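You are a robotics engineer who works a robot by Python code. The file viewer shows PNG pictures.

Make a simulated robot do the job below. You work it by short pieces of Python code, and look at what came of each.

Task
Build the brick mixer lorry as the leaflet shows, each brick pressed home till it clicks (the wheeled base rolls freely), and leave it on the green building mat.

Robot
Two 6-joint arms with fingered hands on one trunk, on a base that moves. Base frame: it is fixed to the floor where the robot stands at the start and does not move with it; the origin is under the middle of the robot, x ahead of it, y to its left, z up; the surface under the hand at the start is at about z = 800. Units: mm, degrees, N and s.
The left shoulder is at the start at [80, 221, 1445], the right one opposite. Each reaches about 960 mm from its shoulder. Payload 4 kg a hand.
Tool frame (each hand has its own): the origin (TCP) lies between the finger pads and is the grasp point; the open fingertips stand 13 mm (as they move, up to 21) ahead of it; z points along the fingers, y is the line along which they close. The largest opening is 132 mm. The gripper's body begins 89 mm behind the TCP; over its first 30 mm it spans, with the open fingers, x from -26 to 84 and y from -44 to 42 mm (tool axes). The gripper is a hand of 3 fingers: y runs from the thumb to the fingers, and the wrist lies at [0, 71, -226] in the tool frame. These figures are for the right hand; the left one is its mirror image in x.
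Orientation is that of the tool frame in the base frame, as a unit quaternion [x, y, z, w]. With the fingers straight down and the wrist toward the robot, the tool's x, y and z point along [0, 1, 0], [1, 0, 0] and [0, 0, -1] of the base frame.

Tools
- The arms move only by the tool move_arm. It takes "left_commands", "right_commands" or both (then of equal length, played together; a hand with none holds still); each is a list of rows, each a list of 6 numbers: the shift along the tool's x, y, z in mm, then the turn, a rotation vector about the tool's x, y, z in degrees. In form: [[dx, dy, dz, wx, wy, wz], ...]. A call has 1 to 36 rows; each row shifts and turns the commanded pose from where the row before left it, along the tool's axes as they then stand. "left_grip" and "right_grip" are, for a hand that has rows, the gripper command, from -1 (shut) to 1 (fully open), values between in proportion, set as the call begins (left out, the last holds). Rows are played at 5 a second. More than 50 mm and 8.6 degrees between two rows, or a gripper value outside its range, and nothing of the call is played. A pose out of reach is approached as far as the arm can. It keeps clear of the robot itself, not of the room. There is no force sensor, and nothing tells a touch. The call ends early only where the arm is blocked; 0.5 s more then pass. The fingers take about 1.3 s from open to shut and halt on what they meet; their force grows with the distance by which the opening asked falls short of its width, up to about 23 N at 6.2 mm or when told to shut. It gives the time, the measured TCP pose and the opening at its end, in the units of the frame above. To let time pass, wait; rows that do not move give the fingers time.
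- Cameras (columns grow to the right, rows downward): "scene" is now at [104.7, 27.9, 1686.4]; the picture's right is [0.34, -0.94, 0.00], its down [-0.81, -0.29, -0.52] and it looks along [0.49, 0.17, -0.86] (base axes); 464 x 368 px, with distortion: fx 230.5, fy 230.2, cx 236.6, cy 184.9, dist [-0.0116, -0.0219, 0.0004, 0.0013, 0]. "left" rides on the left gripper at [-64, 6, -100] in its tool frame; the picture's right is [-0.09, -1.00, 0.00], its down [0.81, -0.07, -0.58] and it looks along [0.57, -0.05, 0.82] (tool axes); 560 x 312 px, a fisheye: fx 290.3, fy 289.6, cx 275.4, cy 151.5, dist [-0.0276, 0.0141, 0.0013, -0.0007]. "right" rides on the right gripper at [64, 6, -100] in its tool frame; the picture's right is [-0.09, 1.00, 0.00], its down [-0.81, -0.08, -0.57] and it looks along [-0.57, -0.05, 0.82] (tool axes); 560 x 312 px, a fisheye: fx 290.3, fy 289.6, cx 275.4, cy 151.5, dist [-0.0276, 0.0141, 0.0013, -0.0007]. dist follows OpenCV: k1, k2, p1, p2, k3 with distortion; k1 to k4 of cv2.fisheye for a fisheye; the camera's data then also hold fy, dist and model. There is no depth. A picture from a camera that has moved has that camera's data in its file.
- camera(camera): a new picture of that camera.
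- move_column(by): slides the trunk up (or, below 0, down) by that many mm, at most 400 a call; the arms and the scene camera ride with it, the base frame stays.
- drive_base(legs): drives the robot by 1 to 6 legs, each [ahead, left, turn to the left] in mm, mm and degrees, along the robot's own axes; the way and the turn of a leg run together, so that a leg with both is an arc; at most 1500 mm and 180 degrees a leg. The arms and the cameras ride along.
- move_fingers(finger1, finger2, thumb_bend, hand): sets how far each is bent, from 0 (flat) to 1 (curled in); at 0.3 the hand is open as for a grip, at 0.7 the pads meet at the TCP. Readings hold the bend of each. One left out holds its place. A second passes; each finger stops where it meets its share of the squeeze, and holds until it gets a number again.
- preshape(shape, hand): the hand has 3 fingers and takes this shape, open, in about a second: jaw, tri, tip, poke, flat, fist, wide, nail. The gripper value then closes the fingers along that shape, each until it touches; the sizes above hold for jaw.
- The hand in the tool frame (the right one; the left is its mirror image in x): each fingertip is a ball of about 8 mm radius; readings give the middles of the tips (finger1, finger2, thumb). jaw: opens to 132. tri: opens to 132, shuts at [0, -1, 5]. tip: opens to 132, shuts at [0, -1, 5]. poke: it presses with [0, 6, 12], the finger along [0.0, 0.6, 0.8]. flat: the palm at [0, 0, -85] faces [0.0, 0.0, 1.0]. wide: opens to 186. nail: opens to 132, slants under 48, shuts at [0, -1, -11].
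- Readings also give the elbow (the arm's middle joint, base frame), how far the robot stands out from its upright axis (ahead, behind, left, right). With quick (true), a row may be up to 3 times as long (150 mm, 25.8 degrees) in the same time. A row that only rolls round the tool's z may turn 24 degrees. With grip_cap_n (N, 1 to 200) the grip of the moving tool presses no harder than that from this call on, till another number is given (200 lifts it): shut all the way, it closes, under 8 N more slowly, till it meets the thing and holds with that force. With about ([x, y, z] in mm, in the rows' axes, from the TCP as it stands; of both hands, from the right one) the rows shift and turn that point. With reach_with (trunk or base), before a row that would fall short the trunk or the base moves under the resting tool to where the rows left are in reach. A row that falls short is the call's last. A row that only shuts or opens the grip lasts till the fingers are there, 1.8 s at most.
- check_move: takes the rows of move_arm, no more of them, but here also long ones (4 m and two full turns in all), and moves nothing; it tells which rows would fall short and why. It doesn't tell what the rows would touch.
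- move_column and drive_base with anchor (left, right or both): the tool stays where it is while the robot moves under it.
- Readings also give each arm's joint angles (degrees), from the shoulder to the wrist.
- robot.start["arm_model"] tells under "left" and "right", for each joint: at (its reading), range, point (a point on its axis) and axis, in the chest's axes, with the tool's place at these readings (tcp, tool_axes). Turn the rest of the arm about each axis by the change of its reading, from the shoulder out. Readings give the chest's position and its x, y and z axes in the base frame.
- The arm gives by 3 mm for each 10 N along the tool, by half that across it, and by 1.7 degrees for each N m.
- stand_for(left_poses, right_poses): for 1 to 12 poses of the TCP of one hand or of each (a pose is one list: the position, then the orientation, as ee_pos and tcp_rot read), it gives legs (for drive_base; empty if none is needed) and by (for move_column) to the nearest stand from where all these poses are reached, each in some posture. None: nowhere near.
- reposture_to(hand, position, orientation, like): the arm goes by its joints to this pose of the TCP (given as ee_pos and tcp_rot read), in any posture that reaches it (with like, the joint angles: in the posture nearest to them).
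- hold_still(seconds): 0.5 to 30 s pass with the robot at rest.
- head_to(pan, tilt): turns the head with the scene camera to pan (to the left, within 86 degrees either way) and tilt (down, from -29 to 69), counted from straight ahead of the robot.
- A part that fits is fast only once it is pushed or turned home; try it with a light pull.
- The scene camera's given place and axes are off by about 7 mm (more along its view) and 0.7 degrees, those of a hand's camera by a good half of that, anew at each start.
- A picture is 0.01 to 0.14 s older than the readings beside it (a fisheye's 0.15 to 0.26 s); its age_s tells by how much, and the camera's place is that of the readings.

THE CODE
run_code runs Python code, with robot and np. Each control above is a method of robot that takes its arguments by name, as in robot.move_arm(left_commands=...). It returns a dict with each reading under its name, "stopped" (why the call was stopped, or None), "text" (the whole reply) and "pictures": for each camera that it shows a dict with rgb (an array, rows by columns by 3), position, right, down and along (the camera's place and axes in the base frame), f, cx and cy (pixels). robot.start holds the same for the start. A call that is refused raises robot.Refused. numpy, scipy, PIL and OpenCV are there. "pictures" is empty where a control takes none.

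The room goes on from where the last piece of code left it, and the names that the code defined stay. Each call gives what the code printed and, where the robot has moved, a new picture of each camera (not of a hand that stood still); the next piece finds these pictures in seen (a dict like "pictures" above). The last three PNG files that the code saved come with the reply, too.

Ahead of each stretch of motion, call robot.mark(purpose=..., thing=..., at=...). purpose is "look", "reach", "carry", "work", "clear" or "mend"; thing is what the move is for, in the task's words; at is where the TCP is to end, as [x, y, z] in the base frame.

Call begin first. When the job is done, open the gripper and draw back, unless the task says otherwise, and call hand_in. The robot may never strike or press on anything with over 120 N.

Request:
begin()

```text
The code runs in /workdir/runs/start0.
time: 0.0
left_ee_pos: [531.0, 683.9, 1033.2]
left_tcp_rot: [0.707, 0.708, -0.002, 0.0]
left_opening: 131.9
left_shape: jaw
left_bend: [0.3, 0.3, 0.3]
left_fingertips: [[-11.8, 74.6, 4.6], [11.8, 74.3, 4.6], [0.5, -74.8, 4.1]]
left_joint angles: [41.8, 74.9, 0.0, 0.7, -26.4, -106.0, -42.1]
left_elbow: [356.2, 470.6, 1383.4]
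right_ee_pos: [678.4, -13.6, 1034.4]
right_tcp_rot: [0.707, 0.707, -0.001, 0.001]
right_opening: 132.2
right_shape: jaw
right_bend: [0.3, 0.3, 0.3]
right_fingertips: [[12.0, 74.4, 4.6], [-12.7, 74.2, 5.3], [-0.1, -74.7, 3.8]]
right_joint angles: [-17.2, 74.4, 0.0, 1.9, 12.0, -114.4, 18.4]
right_elbow: [437.2, -111.8, 1382.7]
trunk travel left (down, up): [-698.0, 142.0]
robot x, y, heading: [-0.4, -2.9, -0.3]
stands out: [811.0, 290.0, 740.0, 307.0]
chest position: [4.7, 2.6, 1445.0]
chest axes: [[1.0, 0.0, -0.0039], [0.0, 1.0, -0.002], [0.0039, 0.002, 1.0]]
head pan, tilt: [19.8, 58.6]
at 0 s; pictures: scene, right, left
```

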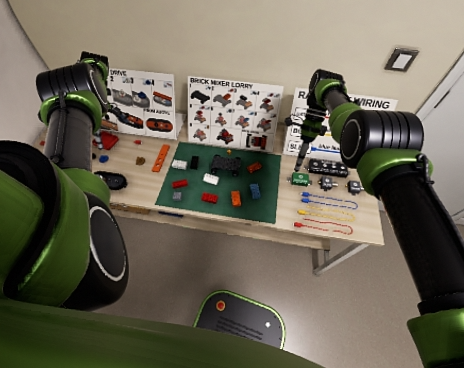

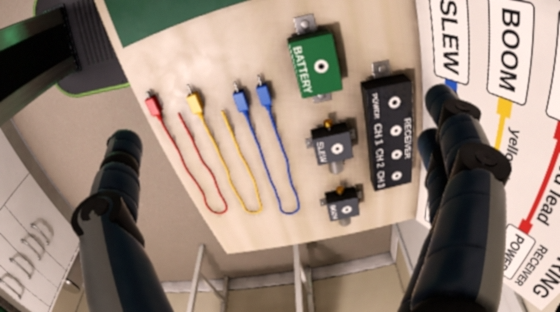

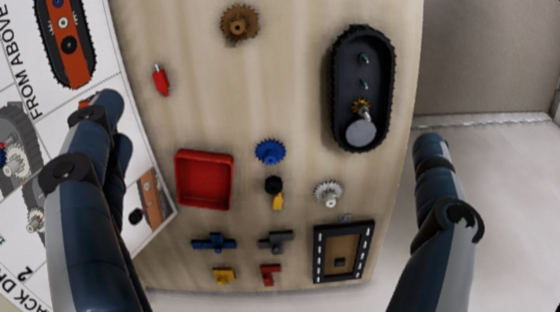

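```python
from PIL import Image
import cv2
print(robot.start.keys())
p=robot.start['pictures']
for k,v in p.items():
    print(k,{a:(b if a!='rgb' else b.shape) for a,b in v.items()})
im=p['scene']['rgb']
Image.fromarray(im).crop((140,65,300,235)).resize((1120,1190),Image.LANCZOS).save('a.png')
print(robot.start['arm_model'])
print([x for x in dir(robot) if not x.startswith('_')])
```

```text
dict_keys(['stopped', 'text', 'time', 'left_ee_pos', 'left_tcp_rot', 'left_opening', 'left_shape', 'left_bend', 'left_fingertips', 'left_joint angles', 'left_elbow', 'right_ee_pos', 'right_tcp_rot', 'right_opening', 'right_shape', 'right_bend', 'right_fingertips', 'right_joint angles', 'right_elbow', 'trunk travel left (down, up)', 'robot x, y, heading', 'stands out', 'chest position', 'chest axes', 'head pan, tilt', 'pictures', 'arm_model'])
scene {'position': array([ 104.7,   27.9, 1686.4]), 'right': array([ 3.383e-01, -9.411e-01,  6.000e-04]), 'down': array([-0.8052, -0.2898, -0.5174]), 'along': array([ 0.487 ,  0.1745, -0.8558]), 'f': 230.5, 'cx': 236.6, 'cy': 184.9, 'fy': 230.2, 'dist': array([-0.0116, -0.0219,  0.0004,  0.0013,  0.    ]), 'model': 'radial', 'age_s': 0.034, 'rgb': (368, 464, 3)}
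right {'position': array([ 684.3,   50.5, 1133.7]), 'right': array([ 9.957e-01, -9.250e-02, -8.000e-04]), 'down': array([-0.0751, -0.8134,  0.5768]), 'along': array([-0.054 , -0.5743, -0.8169]), 'f': 290.3, 'cx': 275.4, 'cy': 151.5, 'fy': 289.6, 'dist': array([-0.0276,  0.0141,  0.0013, -0.0007]), 'model': 'fisheye', 'age_s': 0.167, 'rgb': (312, 560, 3)}
left {'position': array([ 538. ,  621.3, 1133.2]), 'right': array([-0.9955, -0.0942,  0.0049]), 'down': array([-0.0745,  0.8172,  0.5715]), 'along': array([-0.0578,  0.5686, -0.8206]), 'f': 290.3, 'cx': 275.4, 'cy': 151.5, 'fy': 289.6, 'dist': array([-0.0276,  0.0141,  0.0013, -0.0007]), 'model': 'fisheye', 'age_s': 0.231, 'rgb': (312, 560, 3)}
{'left': {'at': [41.75, 74.9, 0.0, 0.74, -26.36, -106.01, -42.13], 'range': [[-107.0, 107.0], [-66.0, 124.0], [0.0, 0.0], [2.0, 147.0], [-164.0, 164.0], [-115.0, 115.0], [-172.0, 172.0]], 'point': [[74.0, 217.7, 104.5], [74.4, 217.9, 0.9], [155.5, 290.3, -28.0], [352.1, 465.7, -58.6], [424.4, 530.2, -122.1], [592.7, 680.3, -178.8], [547.9, 680.3, -232.6]], 'axis': [[-0.0039, -0.002, 1.0], [0.6659, -0.746, 0.0011], [0.0, 0.0, 0.0], [0.6659, -0.746, 0.0011], [-0.7236, -0.6456, 0.2439], [0.5162, -0.7409, -0.4297], [0.64, 0.0003, 0.7684]], 'slides': [False, False, False, False, False, False, False], 'tcp': [522.8, 680.4, -404.7], 'tool_axes': [[-0.001, 1.0, 0.0005], [1.0, 0.001, 0.0037], [0.0037, 0.0005, -1.0]]}, 'right': {'at': [-17.2, 74.42, 0.0, 1.86, 12.04, -114.37, 18.36], 'range': [[-107.0, 107.0], [-66.0, 124.0], [0.0, 0.0], [2.0, 147.0], [-164.0, 164.0], [-115.0, 115.0], [-172.0, 172.0]], 'point': [[74.0, -224.0, 103.6], [74.4, -223.8, 0.0], [178.0, -191.7, -29.8], [429.4, -113.8, -62.6], [522.6, -84.9, -125.0], [738.7, -18.0, -179.2], [694.0, -17.8, -233.1]], 'axis': [[0.0039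, 0.002, -1.0], [0.2957, -0.9553, -0.0008], [0.0, 0.0, 0.0], [0.2957, -0.9553, -0.0008], [0.9289, 0.2877, -0.2331], [0.2427, -0.9485, -0.2037], [-0.6381, 0.0021, -0.77]], 'slides': [False, False, False, False, False, False, False], 'tcp': [669.4, -17.4, -405.3], 'tool_axes': [[-0.0001, 1.0, 0.0028], [1.0, 0.0001, 0.0061], [0.0061, 0.0028, -1.0]]}}
['Refused', 'start']
at 0 s; pictures: a.png
```

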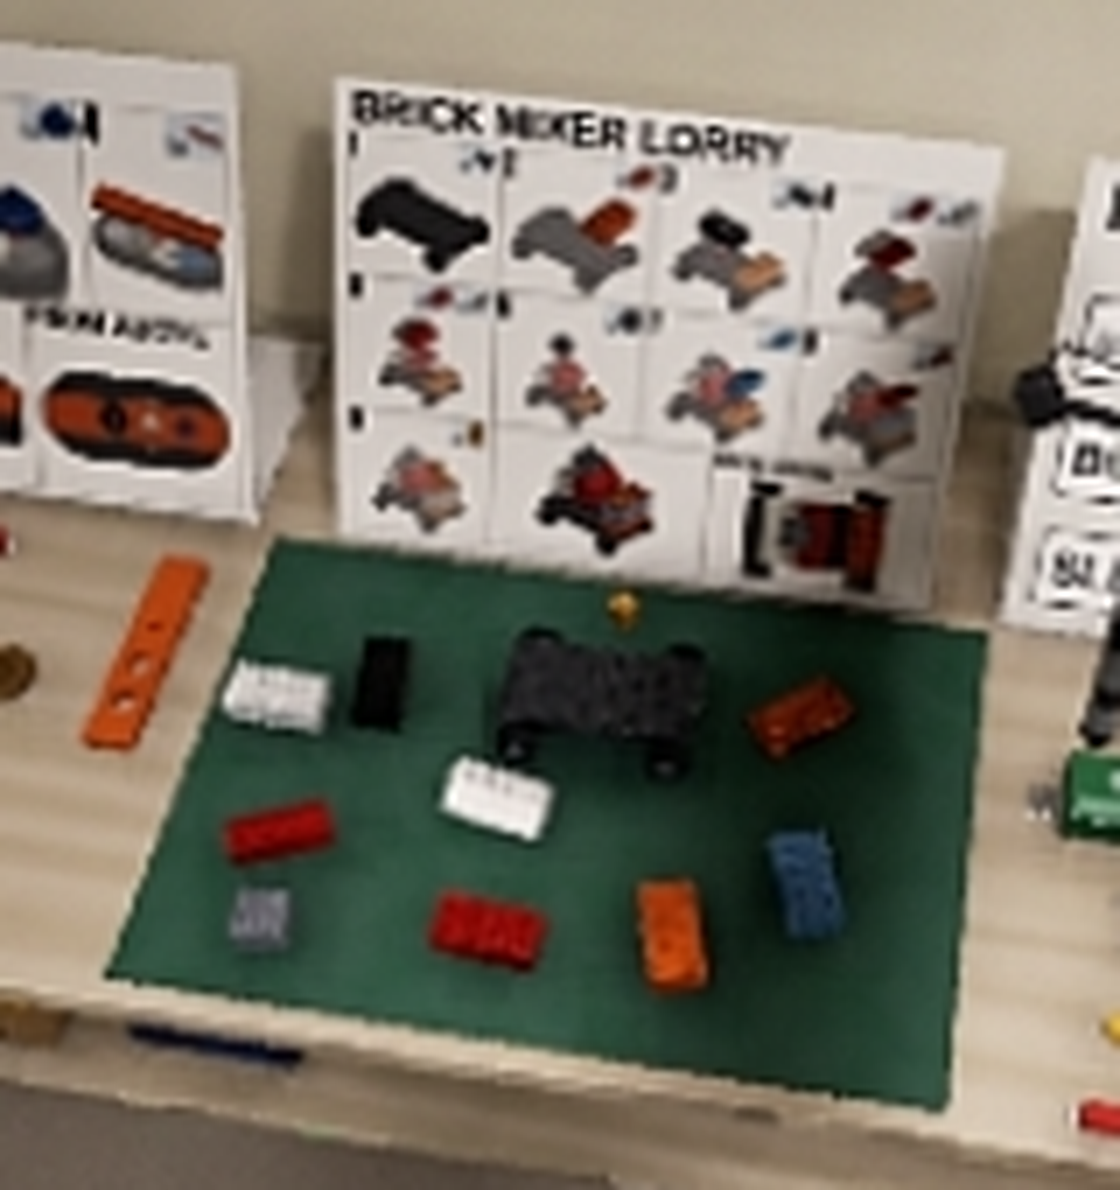

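```python
from scipy.spatial.transform import Rotation as R
def ray(c,uv):
    uv=np.array(uv,float).reshape(-1,1,2)
    K=np.array([[c['f'],0,c['cx']],[0,c['fy'],c['cy']],[0,0,1]])
    if c['model']=='fisheye':
        n=cv2.fisheye.undistortPoints(uv,K,np.array(c['dist']))
    else:
        n=cv2.undistortPoints(uv,K,np.array(c['dist']))
    n=n.reshape(-1,2)
    return n[:,:1]*c['right']+n[:,1:]*c['down']+c['along']
def onz(c,uv,z):
    d=ray(c,uv); t=(z-c['position'][2])/d[:,2]
    return c['position']+d*t[:,None]
def proj(c,P):
    P=np.array(P,float).reshape(-1,3)-c['position']
    Q=np.stack([P@c['right'],P@c['down'],P@c['along']],1)
    K=np.array([[c['f'],0,c['cx']],[0,c['fy'],c['cy']],[0,0,1]])
    if c['model']=='fisheye':
        r=np.hypot(Q[:,0],Q[:,1]); th=np.arctan2(r,Q[:,2]); k=c['dist']
        td=th*(1+k[0]*th**2+k[1]*th**4+k[2]*th**6+k[3]*th**8)
        s=td/np.maximum(r,1e-9)
        return np.stack([c['f']*Q[:,0]*s+c['cx'],c['fy']*Q[:,1]*s+c['cy']],1)
    return cv2.projectPoints(Q.reshape(-1,1,3),np.zeros(3),np.zeros(3),K,np.array(c['dist']))[0].reshape(-1,2)
np.set_printoptions(precision=1,suppress=True,linewidth=150)
S0=p['scene']
def cp(u,v): return (140+(u+.5)/7-.5,65+(v+.5)/7-.5)
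pts=dict(matFL=(275,538),matFR=(988,632),matNL=(105,975),matNR=(945,1110),leafBL=(340,540),leafBR=(930,607),
 white1=(278,695),black=(382,683),red1=(280,830),grey=(262,915),white2=(497,797),red2=(488,930),orange1=(672,935),blue=(806,885),orange2=(802,717),base=(605,690),yellow=(624,607))
for k,v in pts.items(): print(k,onz(S0,cp(*v),800 if k[:3] in('mat','lea') else 815))
for z in (1000,1020,1040,1060,1080): print(z,onz(S0,[cp(337,78),cp(1003,150)],z))
print(robot.start['text'])
```

```text
matFL [[753.1 572.5 800. ]]
matFR [[843.5  64.2 800. ]]
matNL [[400.3 507.8 800. ]]
matNR [[489.6   0.9 800. ]]
leafBL [[767.2 527.1 800. ]]
leafBR [[851.4 108.1 800. ]]
white1 [[618.2 497.3 815. ]]
black [[650.8 435.9 815. ]]
red1 [[523.4 447.2 815. ]]
grey [[464.4 429.5 815. ]]
white2 [[593.  327.2 815. ]]
red2 [[502.  294.4 815. ]]
orange1 [[536.8 187.3 815. ]]
blue [[598. 121. 815.]]
orange2 [[719.5 161.9 815. ]]
base [[696.  292.7 815. ]]
yellow [[767.1 306.1 815. ]]
1000 [[1005.1  607.  1000. ]
 [1083.8  147.5 1000. ]]
1020 [[ 978.9  590.2 1020. ]
 [1055.3  144.  1020. ]]
1040 [[ 952.6  573.3 1040. ]
 [1026.7  140.5 1040. ]]
1060 [[ 926.4  556.4 1060. ]
 [ 998.2  137.  1060. ]]
1080 [[ 900.2  539.5 1080. ]
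 [ 969.7  133.6 1080. ]]
time: 0.0
left_ee_pos: [531.0, 683.9, 1033.2]
left_tcp_rot: [0.707, 0.708, -0.002, 0.0]
left_opening: 131.9
left_shape: jaw
left_bend: [0.3, 0.3, 0.3]
left_fingertips: [[-11.8, 74.6, 4.6], [11.8, 74.3, 4.6], [0.5, -74.8, 4.1]]
left_joint angles: [41.8, 74.9, 0.0, 0.7, -26.4, -106.0, -42.1]
left_elbow: [356.2, 470.6, 1383.4]
right_ee_pos: [678.4, -13.6, 1034.4]
right_tcp_rot: [0.707, 0.707, -0.001, 0.001]
right_opening: 132.2
right_shape: jaw
right_bend: [0.3, 0.3, 0.3]
right_fingertips: [[12.0, 74.4, 4.6], [-12.7, 74.2, 5.3], [-0.1, -74.7, 3.8]]
right_joint angles: [-17.2, 74.4, 0.0, 1.9, 12.0, -114.4, 18.4]
right_elbow: [437.2, -111.8, 1382.7]
trunk travel left (down, up): [-698.0, 142.0]
robot x, y, heading: [-0.4, -2.9, -0.3]
stands out: [811.0, 290.0, 740.0, 307.0]
chest position: [4.7, 2.6, 1445.0]
chest axes: [[1.0, 0.0, -0.0039], [0.0, 1.0, -0.002], [0.0039, 0.002, 1.0]]
head pan, tilt: [19.8, 58.6]
at 0 s; pictures: none, as the robot has not moved
```

```python
from scipy.optimize import least_squares
AM=robot.start['arm_model']
def fk(h,q):
    m=AM[h]; Rm=np.eye(3); t=np.zeros(3); pts=[]
    for i in range(7):
        a=np.array(m['axis'][i]); pt=np.array(m['point'][i]); pts.append(Rm@pt+t)
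        if np.linalg.norm(a)<.5: continue
        Ri=R.from_rotvec(a/np.linalg.norm(a)*np.radians(q[i]-m['at'][i])).as_matrix()
        t=t+Rm@(pt-Ri@pt); Rm=Rm@Ri
    return Rm@np.array(m['tcp'])+t, Rm@np.array(m['tool_axes']).T, np.array(pts)
IDX=[0,1,3,4,5,6]
def ik(h,P,Rt,q0=None,n=12,seed=0):
    m=AM[h]; rg=np.array(m['range'])[IDX]; rng=np.random.default_rng(seed); out=[]
    def full(x):
        q=np.zeros(7); q[IDX]=x; return q
    def f(x):
        p_,r_,_=fk(h,full(x)); return np.r_[p_-P,200*R.from_matrix(r_@Rt.T).as_rotvec()]
    starts=[np.clip(np.array(q0)[IDX],rg[:,0]+.01,rg[:,1]-.01)] if q0 is not None else [rng.uniform(rg[:,0],rg[:,1])*.8+.2*rg.mean(1) for _ in range(n)]
    for x0 in starts:
        s=least_squares(f,x0,bounds=(rg[:,0],rg[:,1]),max_nfev=60)
        if s.cost<.5 and not any(np.abs(full(s.x)-o).max()<2 for o in out): out.append(full(s.x))
    return out
def down(yaw):
    # tool z down, tool y along heading yaw (deg)
    y=np.array([np.cos(np.radians(yaw)),np.sin(np.radians(yaw)),0]); z=np.array([0,0,-1.]); return np.stack([np.cross(y,z),y,z],1)
print(down(0))
import time
t0=time.time()
for H in (1445,1300):
  for d in (550,):
    for yaw in (0,45,90,135,180,-135,-90,-45):
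        s=ik('right',np.array([d,0,830-H]),down(yaw),n=6)
        print(H,d,yaw,[x.round(0)[IDX].tolist() for x in s])
print(time.time()-t0)
print(onz(S0,[(240,292),(200,318),(283,325)],250),onz(S0,[(240,292)],300))
```

```text
[[-0.  1.  0.]
 [ 1.  0.  0.]
 [ 0.  0. -1.]]
1445 550 0 [[-22.0, 40.0, 35.0, 15.0, -112.0, 23.0]]
1445 550 45 [[-28.0, 41.0, 33.0, -12.0, -112.0, -18.0]]
1445 550 90 [[-32.0, 31.0, 50.0, 146.0, 103.0, 120.0], [-32.0, 31.0, 50.0, -34.0, -103.0, -60.0]]
1445 550 135 [[-33.0, 20.0, 68.0, 140.0, 81.0, 82.0], [-33.0, 20.0, 68.0, -40.0, -80.0, -98.0]]
1445 550 180 [[-29.0, 13.0, 78.0, 158.0, 57.0, 35.0]]
1445 550 -135 [[-22.0, 12.0, 79.0, 18.0, -55.0, 152.0], [-22.0, 12.0, 79.0, -162.0, 55.0, -28.0]]
1445 550 -90 [[-18.0, 19.0, 69.0, -141.0, 77.0, -77.0], [-18.0, 19.0, 69.0, 39.0, -77.0, 103.0]]
1445 550 -45 [[-18.0, 30.0, 52.0, 36.0, -101.0, 64.0]]
1300 550 0 []
1300 550 45 []
1300 550 90 []
1300 550 135 [[-33.0, 21.0, 90.0, 141.0, 99.0, 67.0], [-33.0, 21.0, 90.0, -39.0, -99.0, -113.0]]
1300 550 180 [[-29.0, 15.0, 99.0, 162.0, 79.0, 27.0]]
1300 550 -135 [[-22.0, 15.0, 100.0, 15.0, -77.0, 159.0]]
1300 550 -90 [[-18.0, 21.0, 91.0, 38.0, -96.0, 117.0], [-18.0, 21.0, 91.0, -142.0, 96.0, -63.0]]
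1300 550 -45 []
12.03831171989441
[[ 256.8   61.4  250. ]
 [  60.   222.5  250. ]
 [ 180.3 -209.2  250. ]] [[251.5  60.3 300. ]]
at 0 s; pictures: none, as the robot has not moved
```

```python
A=np.radians(10.1); TU=np.array([np.cos(A),np.sin(A),0]); TV=np.array([-np.sin(A),np.cos(A),0]); TZ=np.array([0,0,1.])
TM=np.stack([TU,TV,TZ],1)
def T(P): return np.array(P)@TM      # base -> table axes
def B(P): return np.array(P)@TM.T
L0=p['left']; R0=p['right']
print('left skirting',T(onz(L0,[(420,126),(480,122),(550,122)],0)))
print('table left end',T(onz(L0,[(160,291),(280,292),(370,288)],800)))
print('table near edge',T(onz(L0,[(422,40),(400,200)],800)),T(onz(S0,[(120,203),(250,222),(383,244)],800)))
print('table far',T(onz(S0,[(182,117),(287,126)],800)))
print('wiring leaflet',T(onz(R0,[(421,40),(420,150)],800)), 'track leaflet',T(onz(L0,[(115,30),(170,210)],800)))
Image.fromarray(im).resize((464*3,368*3),Image.LANCZOS).save('a.png')
```

```text
left skirting [[  -25.2  1212.1     0. ]
 [ -421.   1204.4     0. ]
 [-1114.5  1222.4     0. ]]
table left end [[1000.5 1176.3  800. ]
 [ 679.  1165.1  800. ]
 [ 450.8 1192.4  800. ]]
table near edge [[459.1 594.4 800. ]
 [448.3 870.  800. ]] [[ 461.6  579.3  800. ]
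 [ 470.3   14.7  800. ]
 [ 465.7 -512.2  800. ]]
table far [[1015.6  467.5  800. ]
 [1043.2 -104.1  800. ]]
wiring leaflet [[ 840.7 -180.7  800. ]
 [ 835.2 -353.7  800. ]] track leaflet [[840.8 546.5 800. ]
 [850.2 857.7 800. ]]
at 0 s; pictures: a.png
```

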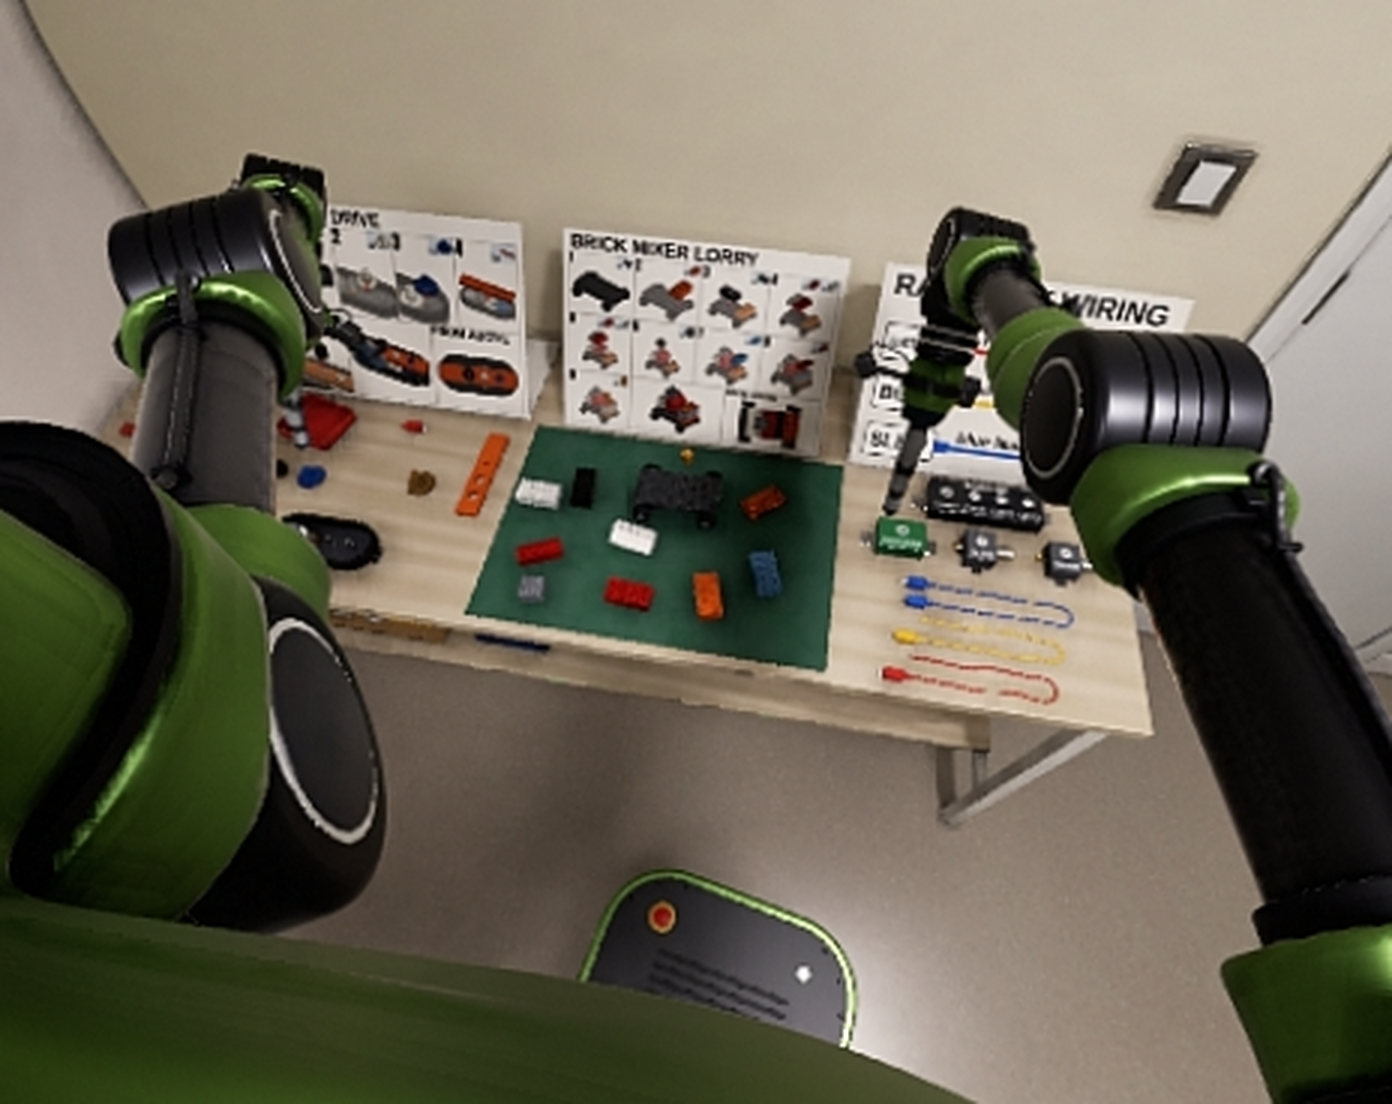

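```python
robot.mark(purpose="reach",thing="green building mat with the bricks",at=[790,294,1034])
r=robot.drive_base(legs=[[135,181,10.4]])
print(r['text'])
r=robot.head_to(pan=0,tilt=58)
print(r['text'])
S1=robot.camera(camera='scene')['pictures']['scene']
Image.fromarray(S1['rgb']).crop((150,60,330,260)).resize((1080,1200),Image.LANCZOS).save('a.png')
```

```text
time: 2.6
left_ee_pos: [520.8, 956.9, 1035.0]
left_tcp_rot: [0.642, 0.767, -0.003, -0.001]
left_opening: 131.9
left_shape: jaw
left_bend: [0.3, 0.3, 0.3]
left_fingertips: [[-11.8, 74.6, 4.6], [11.8, 74.3, 4.6], [0.5, -74.8, 4.1]]
left_joint angles: [41.7, 74.4, 0.0, 1.8, -26.4, -106.6, -42.4]
left_elbow: [388.1, 716.2, 1380.4]
right_ee_pos: [788.1, 296.0, 1034.9]
right_tcp_rot: [0.642, 0.767, -0.001, 0.0]
right_opening: 132.2
right_shape: jaw
right_bend: [0.3, 0.3, 0.3]
right_fingertips: [[12.0, 74.4, 4.6], [-12.7, 74.2, 5.3], [-0.1, -74.7, 3.8]]
right_joint angles: [-17.2, 74.1, 0.0, 2.5, 12.0, -114.8, 18.5]
right_elbow: [566.3, 159.2, 1379.0]
trunk travel left (down, up): [-698.0, 142.0]
robot x, y, heading: [119.4, 194.0, 9.9]
stands out: [811.0, 290.0, 740.0, 309.0]
chest position: [123.9, 194.4, 1444.6]
chest axes: [[0.9846, 0.1749, -0.0035], [-0.1749, 0.9846, -0.0013], [0.0032, 0.0018, 1.0]]
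head pan, tilt: [19.8, 58.6]
time: 3.8
left_ee_pos: [521.2, 957.9, 1033.1]
left_tcp_rot: [0.641, 0.768, -0.004, 0.0]
left_opening: 131.9
left_shape: jaw
left_bend: [0.3, 0.3, 0.3]
left_fingertips: [[-11.8, 74.6, 4.6], [11.8, 74.3, 4.6], [0.5, -74.8, 4.1]]
left_joint angles: [41.8, 74.3, 0.0, 1.9, -26.5, -106.7, -42.5]
left_elbow: [388.1, 716.2, 1380.4]
right_ee_pos: [787.2, 296.9, 1034.3]
right_tcp_rot: [0.642, 0.767, -0.001, 0.0]
right_opening: 132.2
right_shape: jaw
right_bend: [0.3, 0.3, 0.3]
right_fingertips: [[12.0, 74.4, 4.6], [-12.7, 74.2, 5.3], [-0.1, -74.7, 3.8]]
right_joint angles: [-17.2, 74.1, 0.0, 2.6, 12.1, -114.9, 18.5]
right_elbow: [565.2, 160.0, 1377.8]
trunk travel left (down, up): [-698.0, 142.0]
robot x, y, heading: [119.4, 194.0, 9.9]
stands out: [811.0, 290.0, 741.0, 307.0]
chest position: [122.9, 194.8, 1445.3]
chest axes: [[0.9845, 0.1751, -0.0039], [-0.1751, 0.9846, -0.0021], [0.0034, 0.0027, 1.0]]
head pan, tilt: [0.1, 58.0]
at 4 s; pictures: scene, right, left, a.png
```

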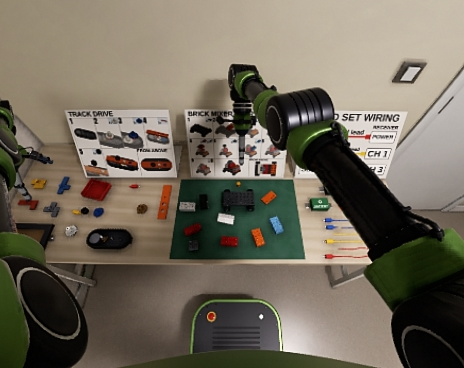

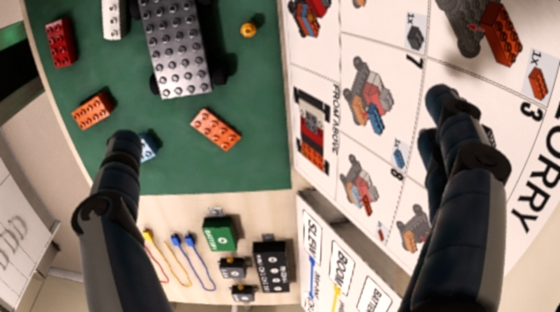

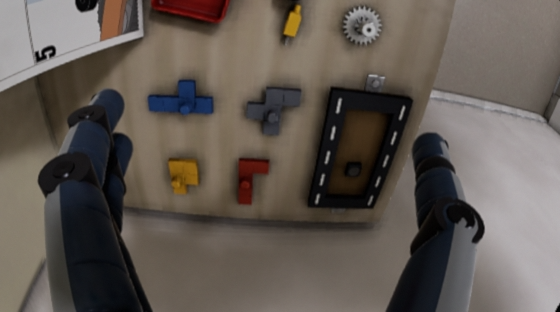

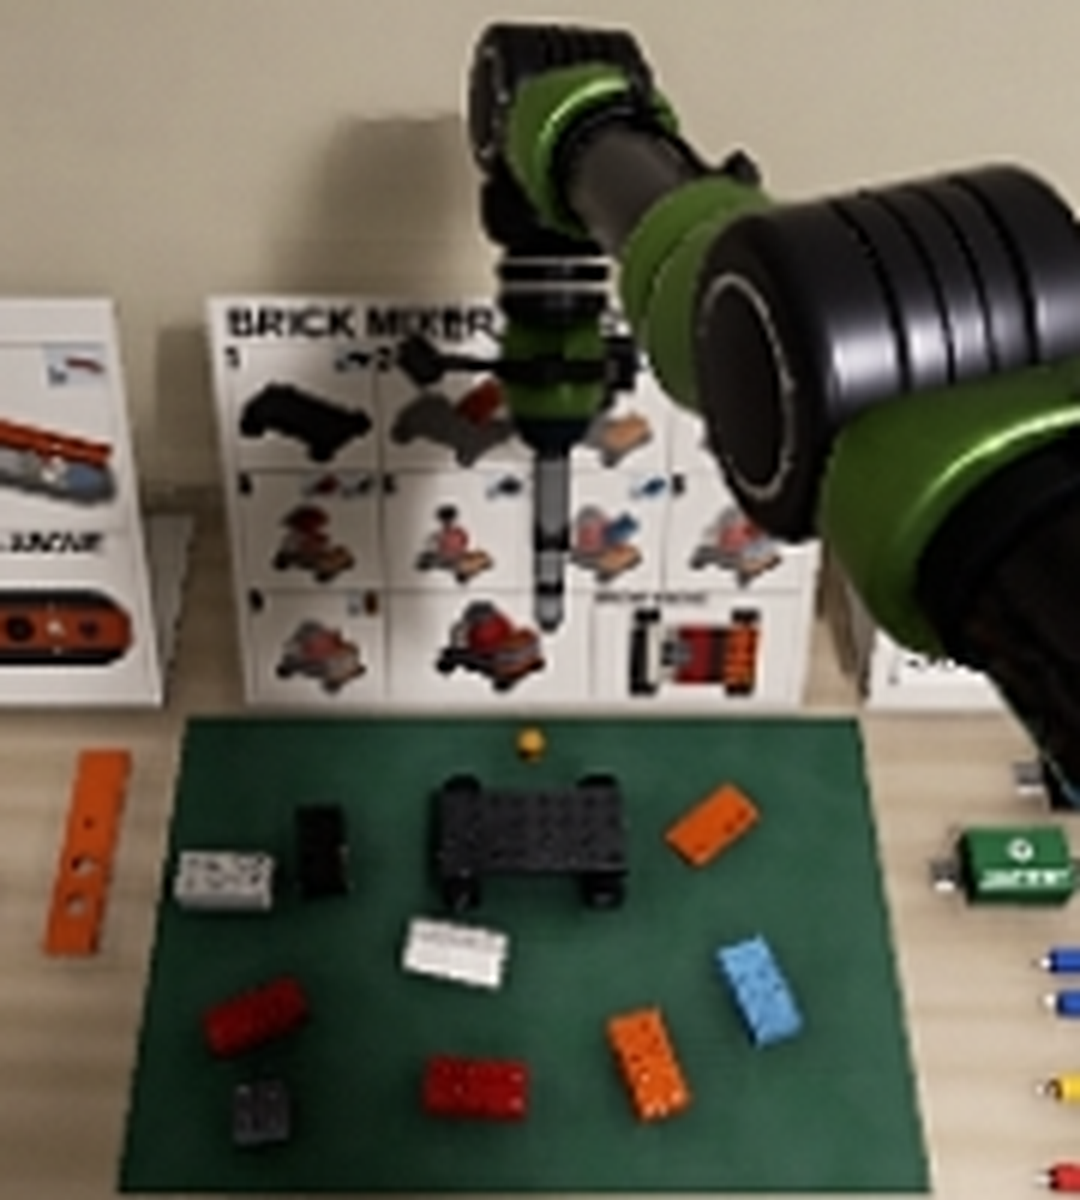

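```python
R1=seen['right']
Image.fromarray(R1['rgb']).resize((1680,936),Image.LANCZOS).save('a.png')
def plane_view(c,O,e1,e2,w,h,s):
    # rectified view of a plane: origin O top-left, e1 right, e2 down, s px/mm
    xs=(np.arange(int(w*s))+.5)/s; ys=(np.arange(int(h*s))+.5)/s
    X,Y=np.meshgrid(xs,ys); P=O+X[...,None]*e1+Y[...,None]*e2
    uv=proj(c,P.reshape(-1,3)).reshape(X.shape+(2,)).astype(np.float32)
    return cv2.remap(c['rgb'],uv[...,0],uv[...,1],cv2.INTER_LANCZOS4)
LUP=B([np.sin(np.radians(32)),0,np.cos(np.radians(32))])
LO=B([845,390,800])+LUP*310
Image.fromarray(plane_view(R1,LO,-TV,-LUP,450,320,3)).save('b.png')
print(T(R1['position']))
```

```text
[ 834.7  219.  1133.3]
at 4 s; pictures: a.png, b.png
```

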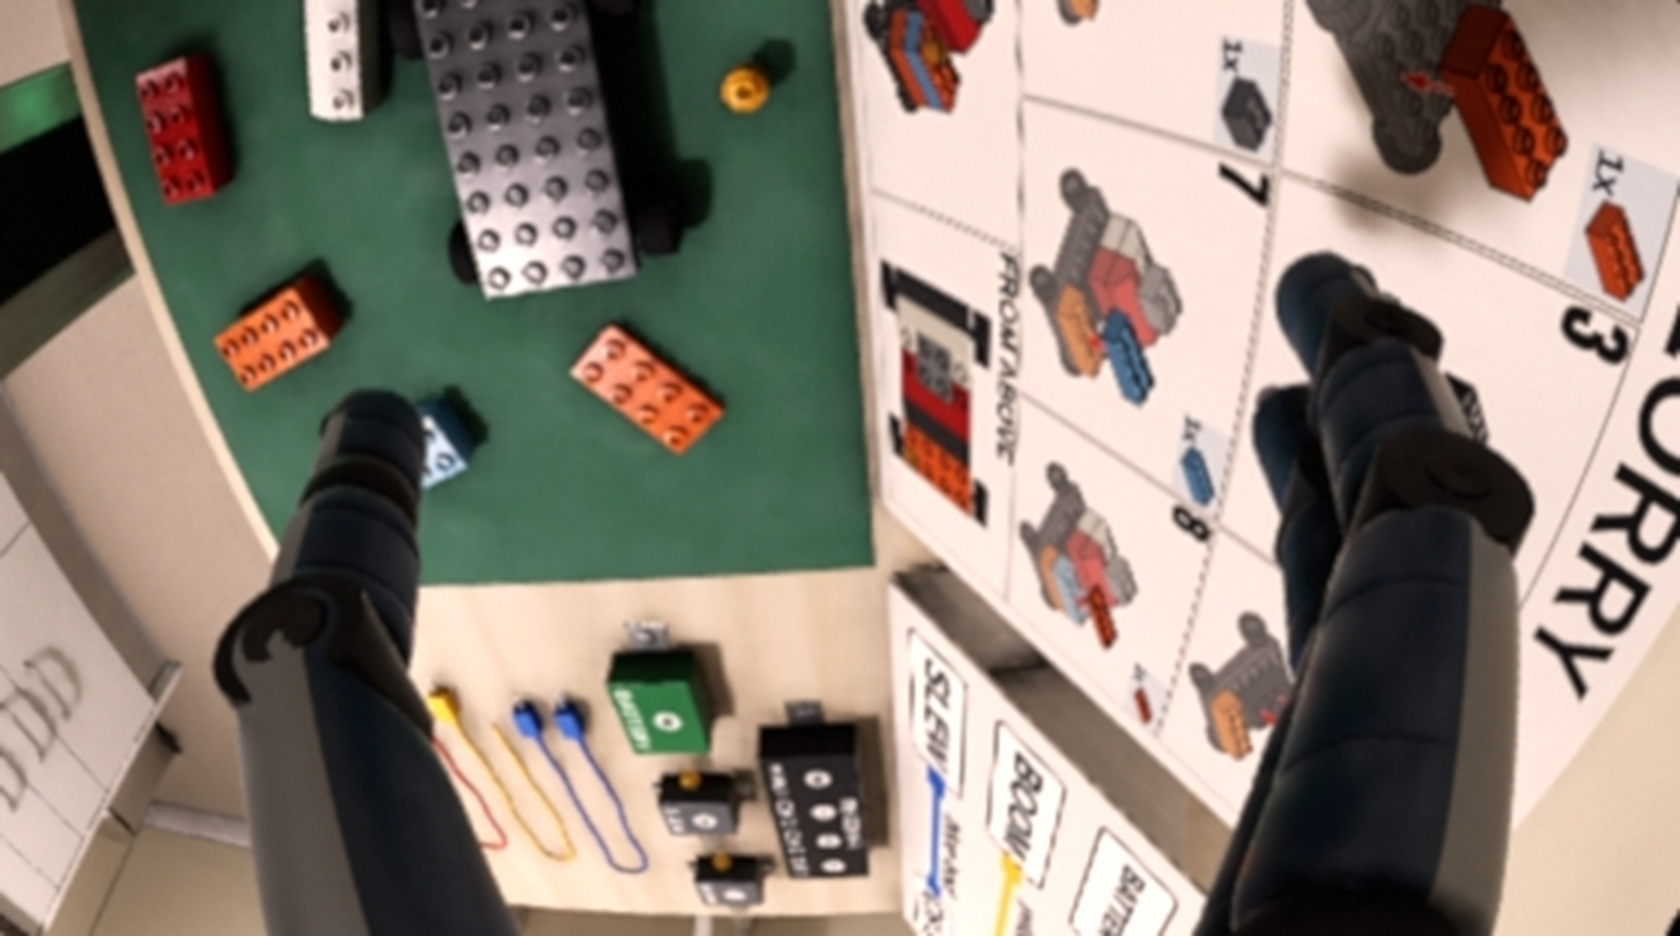

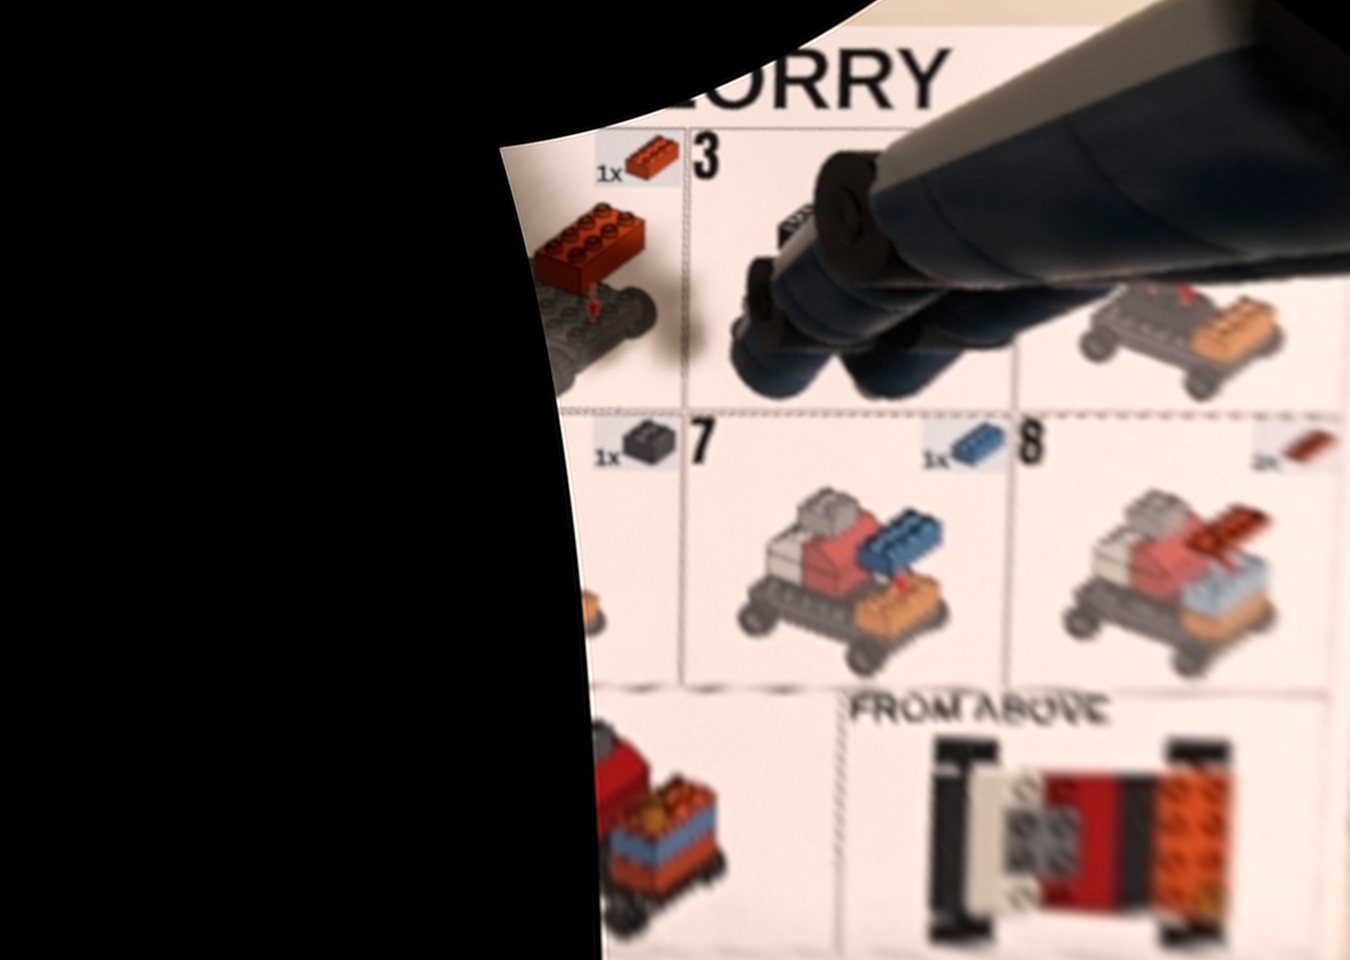

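```python
def pose(r,h): return np.array(r[h+'_ee_pos'],float), R.from_quat(r[h+'_tcp_rot']).as_matrix()
LAST=r
CMD={h:pose(r,h) for h in('left','right')}
from scipy.spatial.transform import Slerp
from scipy.interpolate import PchipInterpolator
def path(start,wps,step=40,astep=7.5,ease=True,n=None):
    ps=[start[0]]+[np.array(w[0],float) for w in wps]; rs=[start[1]]+[w[1] for w in wps]
    L=[0]
    for i in range(1,len(ps)):
        L.append(L[-1]+max(np.linalg.norm(ps[i]-ps[i-1])/step,np.degrees(R.from_matrix(rs[i-1].T@rs[i]).magnitude())/astep,1e-3))
    L=np.array(L); N=n or max(1,int(np.ceil(L[-1]*(1.12 if ease else 1)-1e-6)))
    sl=Slerp(L,R.from_matrix(rs)); pi=PchipInterpolator(L,np.array(ps)) if len(ps)>2 else (lambda s: ps[0]+np.outer(s/L[-1],ps[1]-ps[0]))
    while True:
        w=np.ones(N)
        if ease and N>=4: w[0]=.6; w[-1]=.5
        s=np.minimum(np.cumsum(w)/w.sum()*L[-1],L[-1])
        out=list(zip(pi(s),sl(s).as_matrix()))
        rw=np.array(rows(start,out))
        if np.linalg.norm(rw[:,:3],axis=1).max()<=49 and np.linalg.norm(rw[:,3:],axis=1).max()<=8.5: return out
        N+=1
def rows(start,poses):
    P,Rm=start; out=[]
    for p_,r_ in poses:
        out.append([float(x) for x in np.r_[Rm.T@(p_-P),np.degrees(R.from_matrix(Rm.T@r_).as_rotvec())]]); P,Rm=p_,r_
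    return out
def yawof(Rm): return np.degrees(np.arctan2(Rm[1,1],Rm[0,1]))-10.1
def report(r,h):
    P,Rm=pose(r,h); e=np.degrees(R.from_matrix(TM.T@Rm@CMD[h][1].T@TM).as_rotvec())
    print(h,'t',r['time'],'T',T(P),'yaw %.2f'%yawof(Rm),'err',T(P-CMD[h][0]),np.round(e,2).tolist(),'open',r[h+'_opening'],'q',r[h+'_joint angles'],'stopped',r['stopped'])
LOG=[]
def play(h,poses,grip=None,**kw):
    global LAST
    a={h+'_commands':rows(CMD[h],poses)}
    if grip is not None: a[h+'_grip']=grip
    r=robot.move_arm(**a,**kw); CMD[h]=poses[-1]; LAST=r; report(r,h); LOG.append(r)
    if r['stopped']: print(r['text'])
    return r
def go(h,wps,grip=None,step=40,astep=7.5,ease=True,n=None,**kw):
    return play(h,path(CMD[h],wps,step,astep,ease,n),grip,**kw)
def chk(h,wps,start=None,**kw):
    ps=path(CMD[h],wps,**kw); print(len(ps),robot.check_move(**{h+'_commands':rows(CMD[h],ps)})['text'])
def DN(yaw): return down(yaw+10.1)   # yaw in table axes
CAMT={'right':np.array([64,6,-100.]),'left':np.array([-64,6,-100.])}
def viewpose(v,up,d,tilt=18):
    Rm=R.from_rotvec(-TV*np.radians(tilt)).as_matrix()@DN(90+5)
    pt=B([845,v,800])+LUP*up; al=Rm@np.array([-.57,-.05,.82])
    c=pt-al*d; return c-Rm@CAMT['right'],Rm
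LN=B([-np.cos(np.radians(32)),0,np.sin(np.radians(32))])
VB=viewpose(262,105,185); VA=viewpose(55,180,180)
for V in (VB,VA):
    tips=V[0]+np.array([[12,74,5],[-12,74,5],[0,-75,4]])@V[1].T
    print(T(V[0]),T(V[1][:,2]*100),(tips-B([845,0,800]))@LN-8)
print((CMD['right'][0]+np.array([[12,74,5],[-12,74,5],[0,-75,4]])@CMD['right'][1].T-B([845,0,800]))@LN-8)
mid=(B([780,215,1000]),Slerp([0,1],R.from_matrix([CMD['right'][1],VB[1]]))(.6).as_matrix())
ps=path(CMD['right'],[mid,VB])
print([round(float(((P+np.array([[12,74,5],[-12,74,5],[0,-75,4]])@Rm.T-B([845,0,800]))@LN-8).min())) for P,Rm in ps])
chk('right',[mid,VB,VA])
```

```text
[845.1 261.6 925.4] [ 30.9  -0.  -95.1] [66.3 51.  51.1]
[888.9  54.6 986. ] [ 30.9  -0.  -95.1] [61.3 46.  46.1]
[ 65.9  65.9 192.9]
[73, 83, 92, 98, 102, 106, 108, 110, 110, 108, 101, 90, 76, 60, 51]
24 right hand would fall short: row 1, 2, 3, 4, 12, 13, 14, 15, 16, 19, 20, 21, 22, 23, 24 (row 1: joint 3, 5 at its end (1 is at the shoulder); short by 5.0 mm and 2.0 degrees; another posture of the arm reaches the last pose; with reach_with the robot looks for a place from which the rows are in reach)
right fingertips at the last pose, as now bent (base frame): [[834.0, 275.0, 978.0], [856.0, 281.0, 985.0], [883.0, 134.0, 986.0]]
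at 4 s; pictures: scene
```

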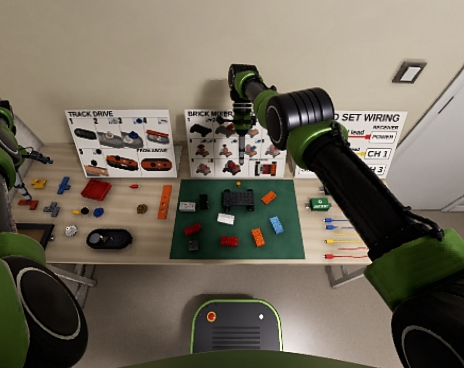

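```python
def chest(r,dz=0):
    return np.array(r['chest position'])+[0,0,dz], np.array(r['chest axes']).T
def ikw(h,P,Rm,dz=0,q0=None,n=6):
    c,Cx=chest(LAST,dz); return ik(h,Cx.T@(P-c),Cx.T@Rm,q0,n)
def qguess(yaw): return [-20,30,0,60,-20,-90,-(yaw-25)*.95]
tests={'VA':VA,'VB':VB,'or pick':(B([561,90,815]),DN(105)),'or place':(B([737,118,840]),DN(90)),'or place hi':(B([737,118,920]),DN(90)),
'black90':(B([717,315,815]),DN(93)),'black180':(B([717,315,815]),DN(183)),'pl180':(B([737,190,840]),DN(180)),'pl180hi':(B([737,190,950]),DN(180)),
'white1 90':(B([696,381,815]),DN(90)),'white1 180':(B([696,381,815]),DN(180)),'red1':(B([594,348,815]),DN(115)),'grey':(B([532,341,815]),DN(180)),'red2':(B([546,202,815]),DN(90)),
'blue':(B([610,14,815]),DN(110)),'plate':(B([737,33,810]),DN(50)),'plate2':(B([737,33,810]),DN(140)),'yel':(B([809,167,815]),DN(90)),'yelpl':(B([713,110,900]),DN(90))}
for k,(P,Rm) in tests.items():
    print(k.ljust(12),end=' ')
    for dz in (0,-50,-100,-150):
        s=ikw('right',P,Rm,dz,qguess(yawof(Rm)%360))
        print(str(s[0][[3,4,5,6]].round(0).astype(int).tolist() if s else None).ljust(24),end='')
    print()
```

```text
VA           [60, -44, -92, -76]     [67, -45, -97, -81]     [71, -45, -102, -86]    [74, -47, -106, -91]    
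VB           None                    [31, -44, -94, -52]     [43, -45, -101, -60]    [50, -46, -107, -65]    
or pick      [92, -39, -103, -76]    [100, -40, -110, -82]   None                    None                    
or place     [52, -36, -100, -66]    [63, -38, -108, -72]    [71, -40, -115, -77]    None                    
or place hi  [68, -39, -112, -75]    None                    None                    None                    
black90      None                    None                    [14, -30, -99, -48]     [39, -33, -113, -57]    
black180     [48, -31, -50, -128]    [60, -28, -59, -134]    [70, -26, -67, -138]    [77, -24, -74, -142]    
pl180        [71, -22, -56, -144]    [80, -20, -64, -148]    [87, -19, -71, -150]    [93, -19, -79, -153]    
pl180hi      [88, -19, -73, -151]    [94, -19, -80, -154]    [98, -18, -87, -156]    [101, -18, -94, -158]   
white1 90    None                    None                    None                    None                    
white1 180   [28, -40, -48, -111]    [48, -34, -59, -121]    [59, -31, -67, -127]    [67, -30, -74, -131]    
red1         [39, -34, -96, -58]     [54, -36, -105, -65]    [64, -37, -113, -70]    None                    
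grey         [76, -36, -70, -113]    [85, -35, -77, -119]    [93, -34, -84, -123]    [99, -34, -90, -128]    
red2         None                    None                    None                    None                    
blue         [91, -40, -91, -90]     [100, -40, -98, -96]    [107, -41, -104, -101]  [113, -43, -110, -107]  
plate        [38, -23, -107, -36]    None                    None                    None                    
plate2       [72, -36, -66, -115]    [81, -34, -74, -120]    [89, -33, -80, -125]    [95, -32, -87, -129]    
yel          None                    None                    [25, -35, -97, -62]     [42, -37, -107, -69]    
yelpl        [72, -39, -112, -74]    None                    None                    None
at 4 s; pictures: none, as the robot has not moved
```

```python
def fkw(h,q):
    c,Cx=chest(LAST); P,Rm,pts=fk(h,q); return c+Cx@P,Cx@Rm,c+pts@Cx.T
def qnow(h): return np.array(LAST[h+'_joint angles'])
def jwps(h,goal,q1,start=None,q0=None,n=8):
    start=start or CMD[h]; q0=qnow(h) if q0 is None else q0
    a=fkw(h,q0); b=fkw(h,q1); out=[]
    e0=start[0]-a[0]; e1=goal[0]-b[0]
    w0=R.from_matrix(start[1]@a[1].T).as_rotvec(); w1=R.from_matrix(goal[1]@b[1].T).as_rotvec()
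    for s in np.linspace(0,1,n+1)[1:]:
        P,Rm,_=fkw(h,q0+(q1-q0)*s); out.append((P+e0*(1-s)+e1*s,R.from_rotvec(w0*(1-s)+w1*s).as_matrix()@Rm))
    return out
TIPS=np.array([[12,74,5],[-12,74,5],[0,-75,4.]])
def leafclear(ps): return [round(float(((P+TIPS@Rm.T-B([845,0,800]))@LN-8).min())) for P,Rm in ps]
qA=ikw('right',*VA,q0=qguess(95))[0]; print(qA)
w=jwps('right',VA,qA)
print(np.array([T(x[0]) for x in w])); print(leafclear(w))
chk('right',w)
```

```text
[-17.   39.3   0.   60.3 -44.2 -91.7 -76. ]
[[ 854.4  151.2 1016.1]
 [ 876.3  146.7 1002.5]
 [ 892.1  140.2  992.6]
 [ 901.9  130.9  985.7]
 [ 905.9  118.2  981.4]
 [ 904.7  101.5  979.6]
 [ 898.9   80.3  980.9]
 [ 888.9   54.6  986. ]]
[37, 18, 7, 5, 9, 17, 30, 46]
16 every row is in reach
right fingertips at the last pose, as now bent (base frame): [[834.0, 275.0, 978.0], [856.0, 281.0, 985.0], [883.0, 134.0, 987.0]]
at 4 s; pictures: scene
```

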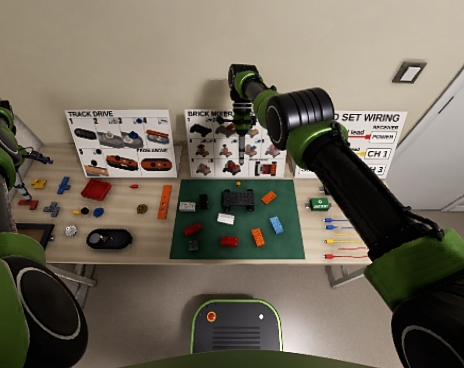

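```python
s_=np.linspace(0,1,9)[1:]
w2=[(P+B([-50,0,-8])*np.sin(np.pi*s)**1.2,Rm) for (P,Rm),s in zip(w,s_)]
print(leafclear(w2))
q=qnow('right')
for P,Rm in w2:
    s=ikw('right',P,Rm,q0=q); print(s); q=s[0] if s else q
chk('right',w2)
```

```text
[49, 43, 42, 43, 43, 42, 42, 46]
[]
[]
[]
[]
[array([ -18.4,   41.6,    0. ,   57.3,  -23.7, -108.2,  -42.6])]
[array([ -18. ,   40.8,    0. ,   58. ,  -30.6, -102.3,  -54.1])]
[array([-17.5,  40.4,   0. ,  58.4, -37.3, -96.5, -65.1])]
[array([-17. ,  39.3,   0. ,  60.3, -44.2, -91.7, -76. ])]
16 right hand would fall short: row 2, 3, 4, 5, 6, 7, 8, 10, 12, 14, 16 (row 2: joint 3 at its end (1 is at the shoulder); short by 11.0 mm and 6.0 degrees; another posture of the arm reaches the last pose; with reach_with the robot looks for a place from which the rows are in reach)
right fingertips at the last pose, as now bent (base frame): [[834.0, 275.0, 978.0], [856.0, 281.0, 985.0], [883.0, 134.0, 987.0]]
at 4 s; pictures: scene
```

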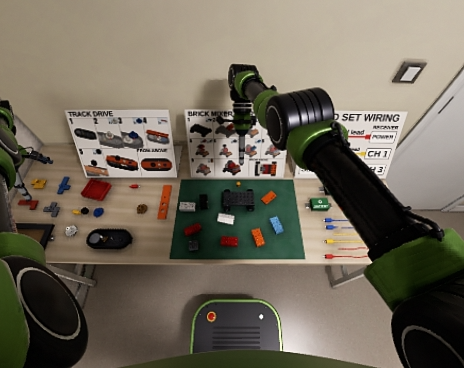

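```python
def jwps(h,goal,q1,start=None,q0=None,n=8,bump=None):
    start=start or CMD[h]; q0=qnow(h) if q0 is None else q0
    a=fkw(h,q0); b=fkw(h,q1); out=[]; bump=np.zeros(7) if bump is None else np.array(bump,float)
    e0=start[0]-a[0]; e1=goal[0]-b[0]
    w0=R.from_matrix(start[1]@a[1].T).as_rotvec(); w1=R.from_matrix(goal[1]@b[1].T).as_rotvec()
    for s in np.linspace(0,1,n+1)[1:]:
        P,Rm,_=fkw(h,q0+(q1-q0)*s+bump*np.sin(np.pi*s)); out.append((P+e0*(1-s)+e1*s,R.from_rotvec(w0*(1-s)+w1*s).as_matrix()@Rm))
    return out
for bump in ([0,-6,0,8,0,-6,0],[0,-4,0,8,0,-7,0],[0,-7,0,12,0,-7,0],[0,-3,0,6,-5,-6,-8]):
    w2=jwps('right',VA,qA,bump=bump); print(bump,leafclear(w2),T(w2[3][0]))
```

```text
[0, -6, 0, 8, 0, -6, 0] [38, 22, 16, 16, 21, 28, 37, 46] [868.9 120.3 962.9]
[0, -4, 0, 8, 0, -7, 0] [40, 25, 19, 19, 23, 30, 37, 46] [880.7 124.  986.1]
[0, -7, 0, 12, 0, -7, 0] [37, 22, 18, 20, 25, 32, 39, 46] [874.7 122.1 975.7]
[0, -3, 0, 6, -5, -6, -8] [39, 25, 21, 23, 27, 33, 39, 46] [880.1 113.7 986.7]
at 4 s; pictures: none, as the robot has not moved
```

```python
from scipy.optimize import minimize
def optpath(h,goal,q1,pen,start=None,q0=None,n=10):
    start=start or CMD[h]; q0=qnow(h) if q0 is None else q0
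    a=fkw(h,q0); b=fkw(h,q1); rg=np.array(AM[h]['range'])
    e0=start[0]-a[0]; e1=goal[0]-b[0]
    w0=R.from_matrix(start[1]@a[1].T).as_rotvec(); w1=R.from_matrix(goal[1]@b[1].T).as_rotvec()
    ss=np.linspace(0,1,n+1)[1:]
    def mk(x):
        bb=np.zeros((2,7)); bb[:,IDX]=x.reshape(2,6); out=[]; qs=[]
        for s in ss:
            q=q0+(q1-q0)*s+bb[0]*np.sin(np.pi*s)+bb[1]*np.sin(2*np.pi*s); qs.append(q)
            P,Rm,_=fkw(h,q); out.append((P+e0*(1-s)+e1*s,R.from_rotvec(w0*(1-s)+w1*s).as_matrix()@Rm))
        return out,np.array(qs)
    def f(x):
        out,qs=mk(x); rw=np.array(rows(start,out))
        lim=np.maximum(0,np.maximum(rg[:,0]+2.5-qs,qs-rg[:,1]+2.5))[:,IDX]
        return np.r_[(rw[:,:3]/10).ravel(),(rw[:,3:]/2).ravel(),3*lim.ravel(),pen(out),x*.03]
    s=least_squares(f,np.zeros(12),max_nfev=30); return mk(s.x)
def penleaf(out,c=40): return np.maximum(0,c-np.array([((P+TIPS@Rm.T-B([845,0,800]))@LN-8).min() for P,Rm in out]))
w2,qs=optpath('right',VA,qA,penleaf)
print(qs,leafclear(w2),np.array([T(x[0]) for x in w2]))
chk('right',w2)
```

```text
[[ -18.2   72.6    0.     4.3    5.2 -113.     9.4]
 [ -19.2   71.     0.     6.4   -1.9 -111.7    0.3]
 [ -20.    69.1    0.     9.6   -9.2 -111.4   -9.1]
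 [ -20.6   66.8    0.    13.9  -16.7 -111.9  -18.8]
 [ -20.9   63.9    0.    19.5  -23.9 -112.5  -28.5]
 [ -20.8   60.3    0.    26.3  -30.3 -112.2  -38.3]
 [ -20.4   55.9    0.    34.   -35.5 -110.1  -48. ]
 [ -19.5   50.9    0.    42.4  -39.4 -105.7  -57.5]
 [ -18.3   45.2    0.    51.2  -42.2  -99.3  -66.8]
 [ -17.    39.3    0.    60.3  -44.2  -91.7  -76. ]] [53, 44, 40, 40, 40, 41, 41, 40, 41, 46] [[ 836.6  154.  1022.2]
 [ 844.5  152.2 1013.7]
 [ 850.8  147.8 1009.1]
 [ 856.   140.1 1008.1]
 [ 860.8  129.7 1008.6]
 [ 866.1  117.4 1008.1]
 [ 872.3  103.8 1004.4]
 [ 879.2   88.9  997.5]
 [ 885.5   72.7  990.1]
 [ 888.9   54.6  986. ]]
15 every row is in reach
right fingertips at the last pose, as now bent (base frame): [[834.0, 275.0, 978.0], [856.0, 281.0, 985.0], [883.0, 134.0, 987.0]]
at 4 s; pictures: scene
```

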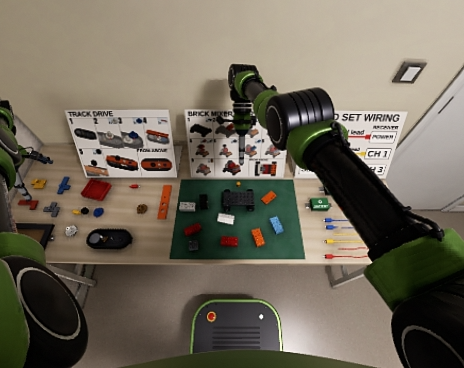

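```python
robot.mark(purpose="look",thing="leaflet",at=VA[0].round().tolist())
r=go('right',w2)
print(r['pictures'].keys())
RA=robot.camera(camera='right')['pictures']['right']
Image.fromarray(plane_view(RA,LO-TV*190-LUP*20,-TV,-LUP,260,250,5.5)).save('b.png')
```

```text
right t 8.0 T [883.6  51.5 987.9] yaw 94.77 err [-5.2 -3.1  1.9] [-0.11, 0.03, 0.01] open 132.2 q [-16.8, 37.5, 0.0, 63.9, -44.3, -92.9, -77.2] stopped None
dict_keys([])
at 8 s; pictures: scene, right, b.png
```

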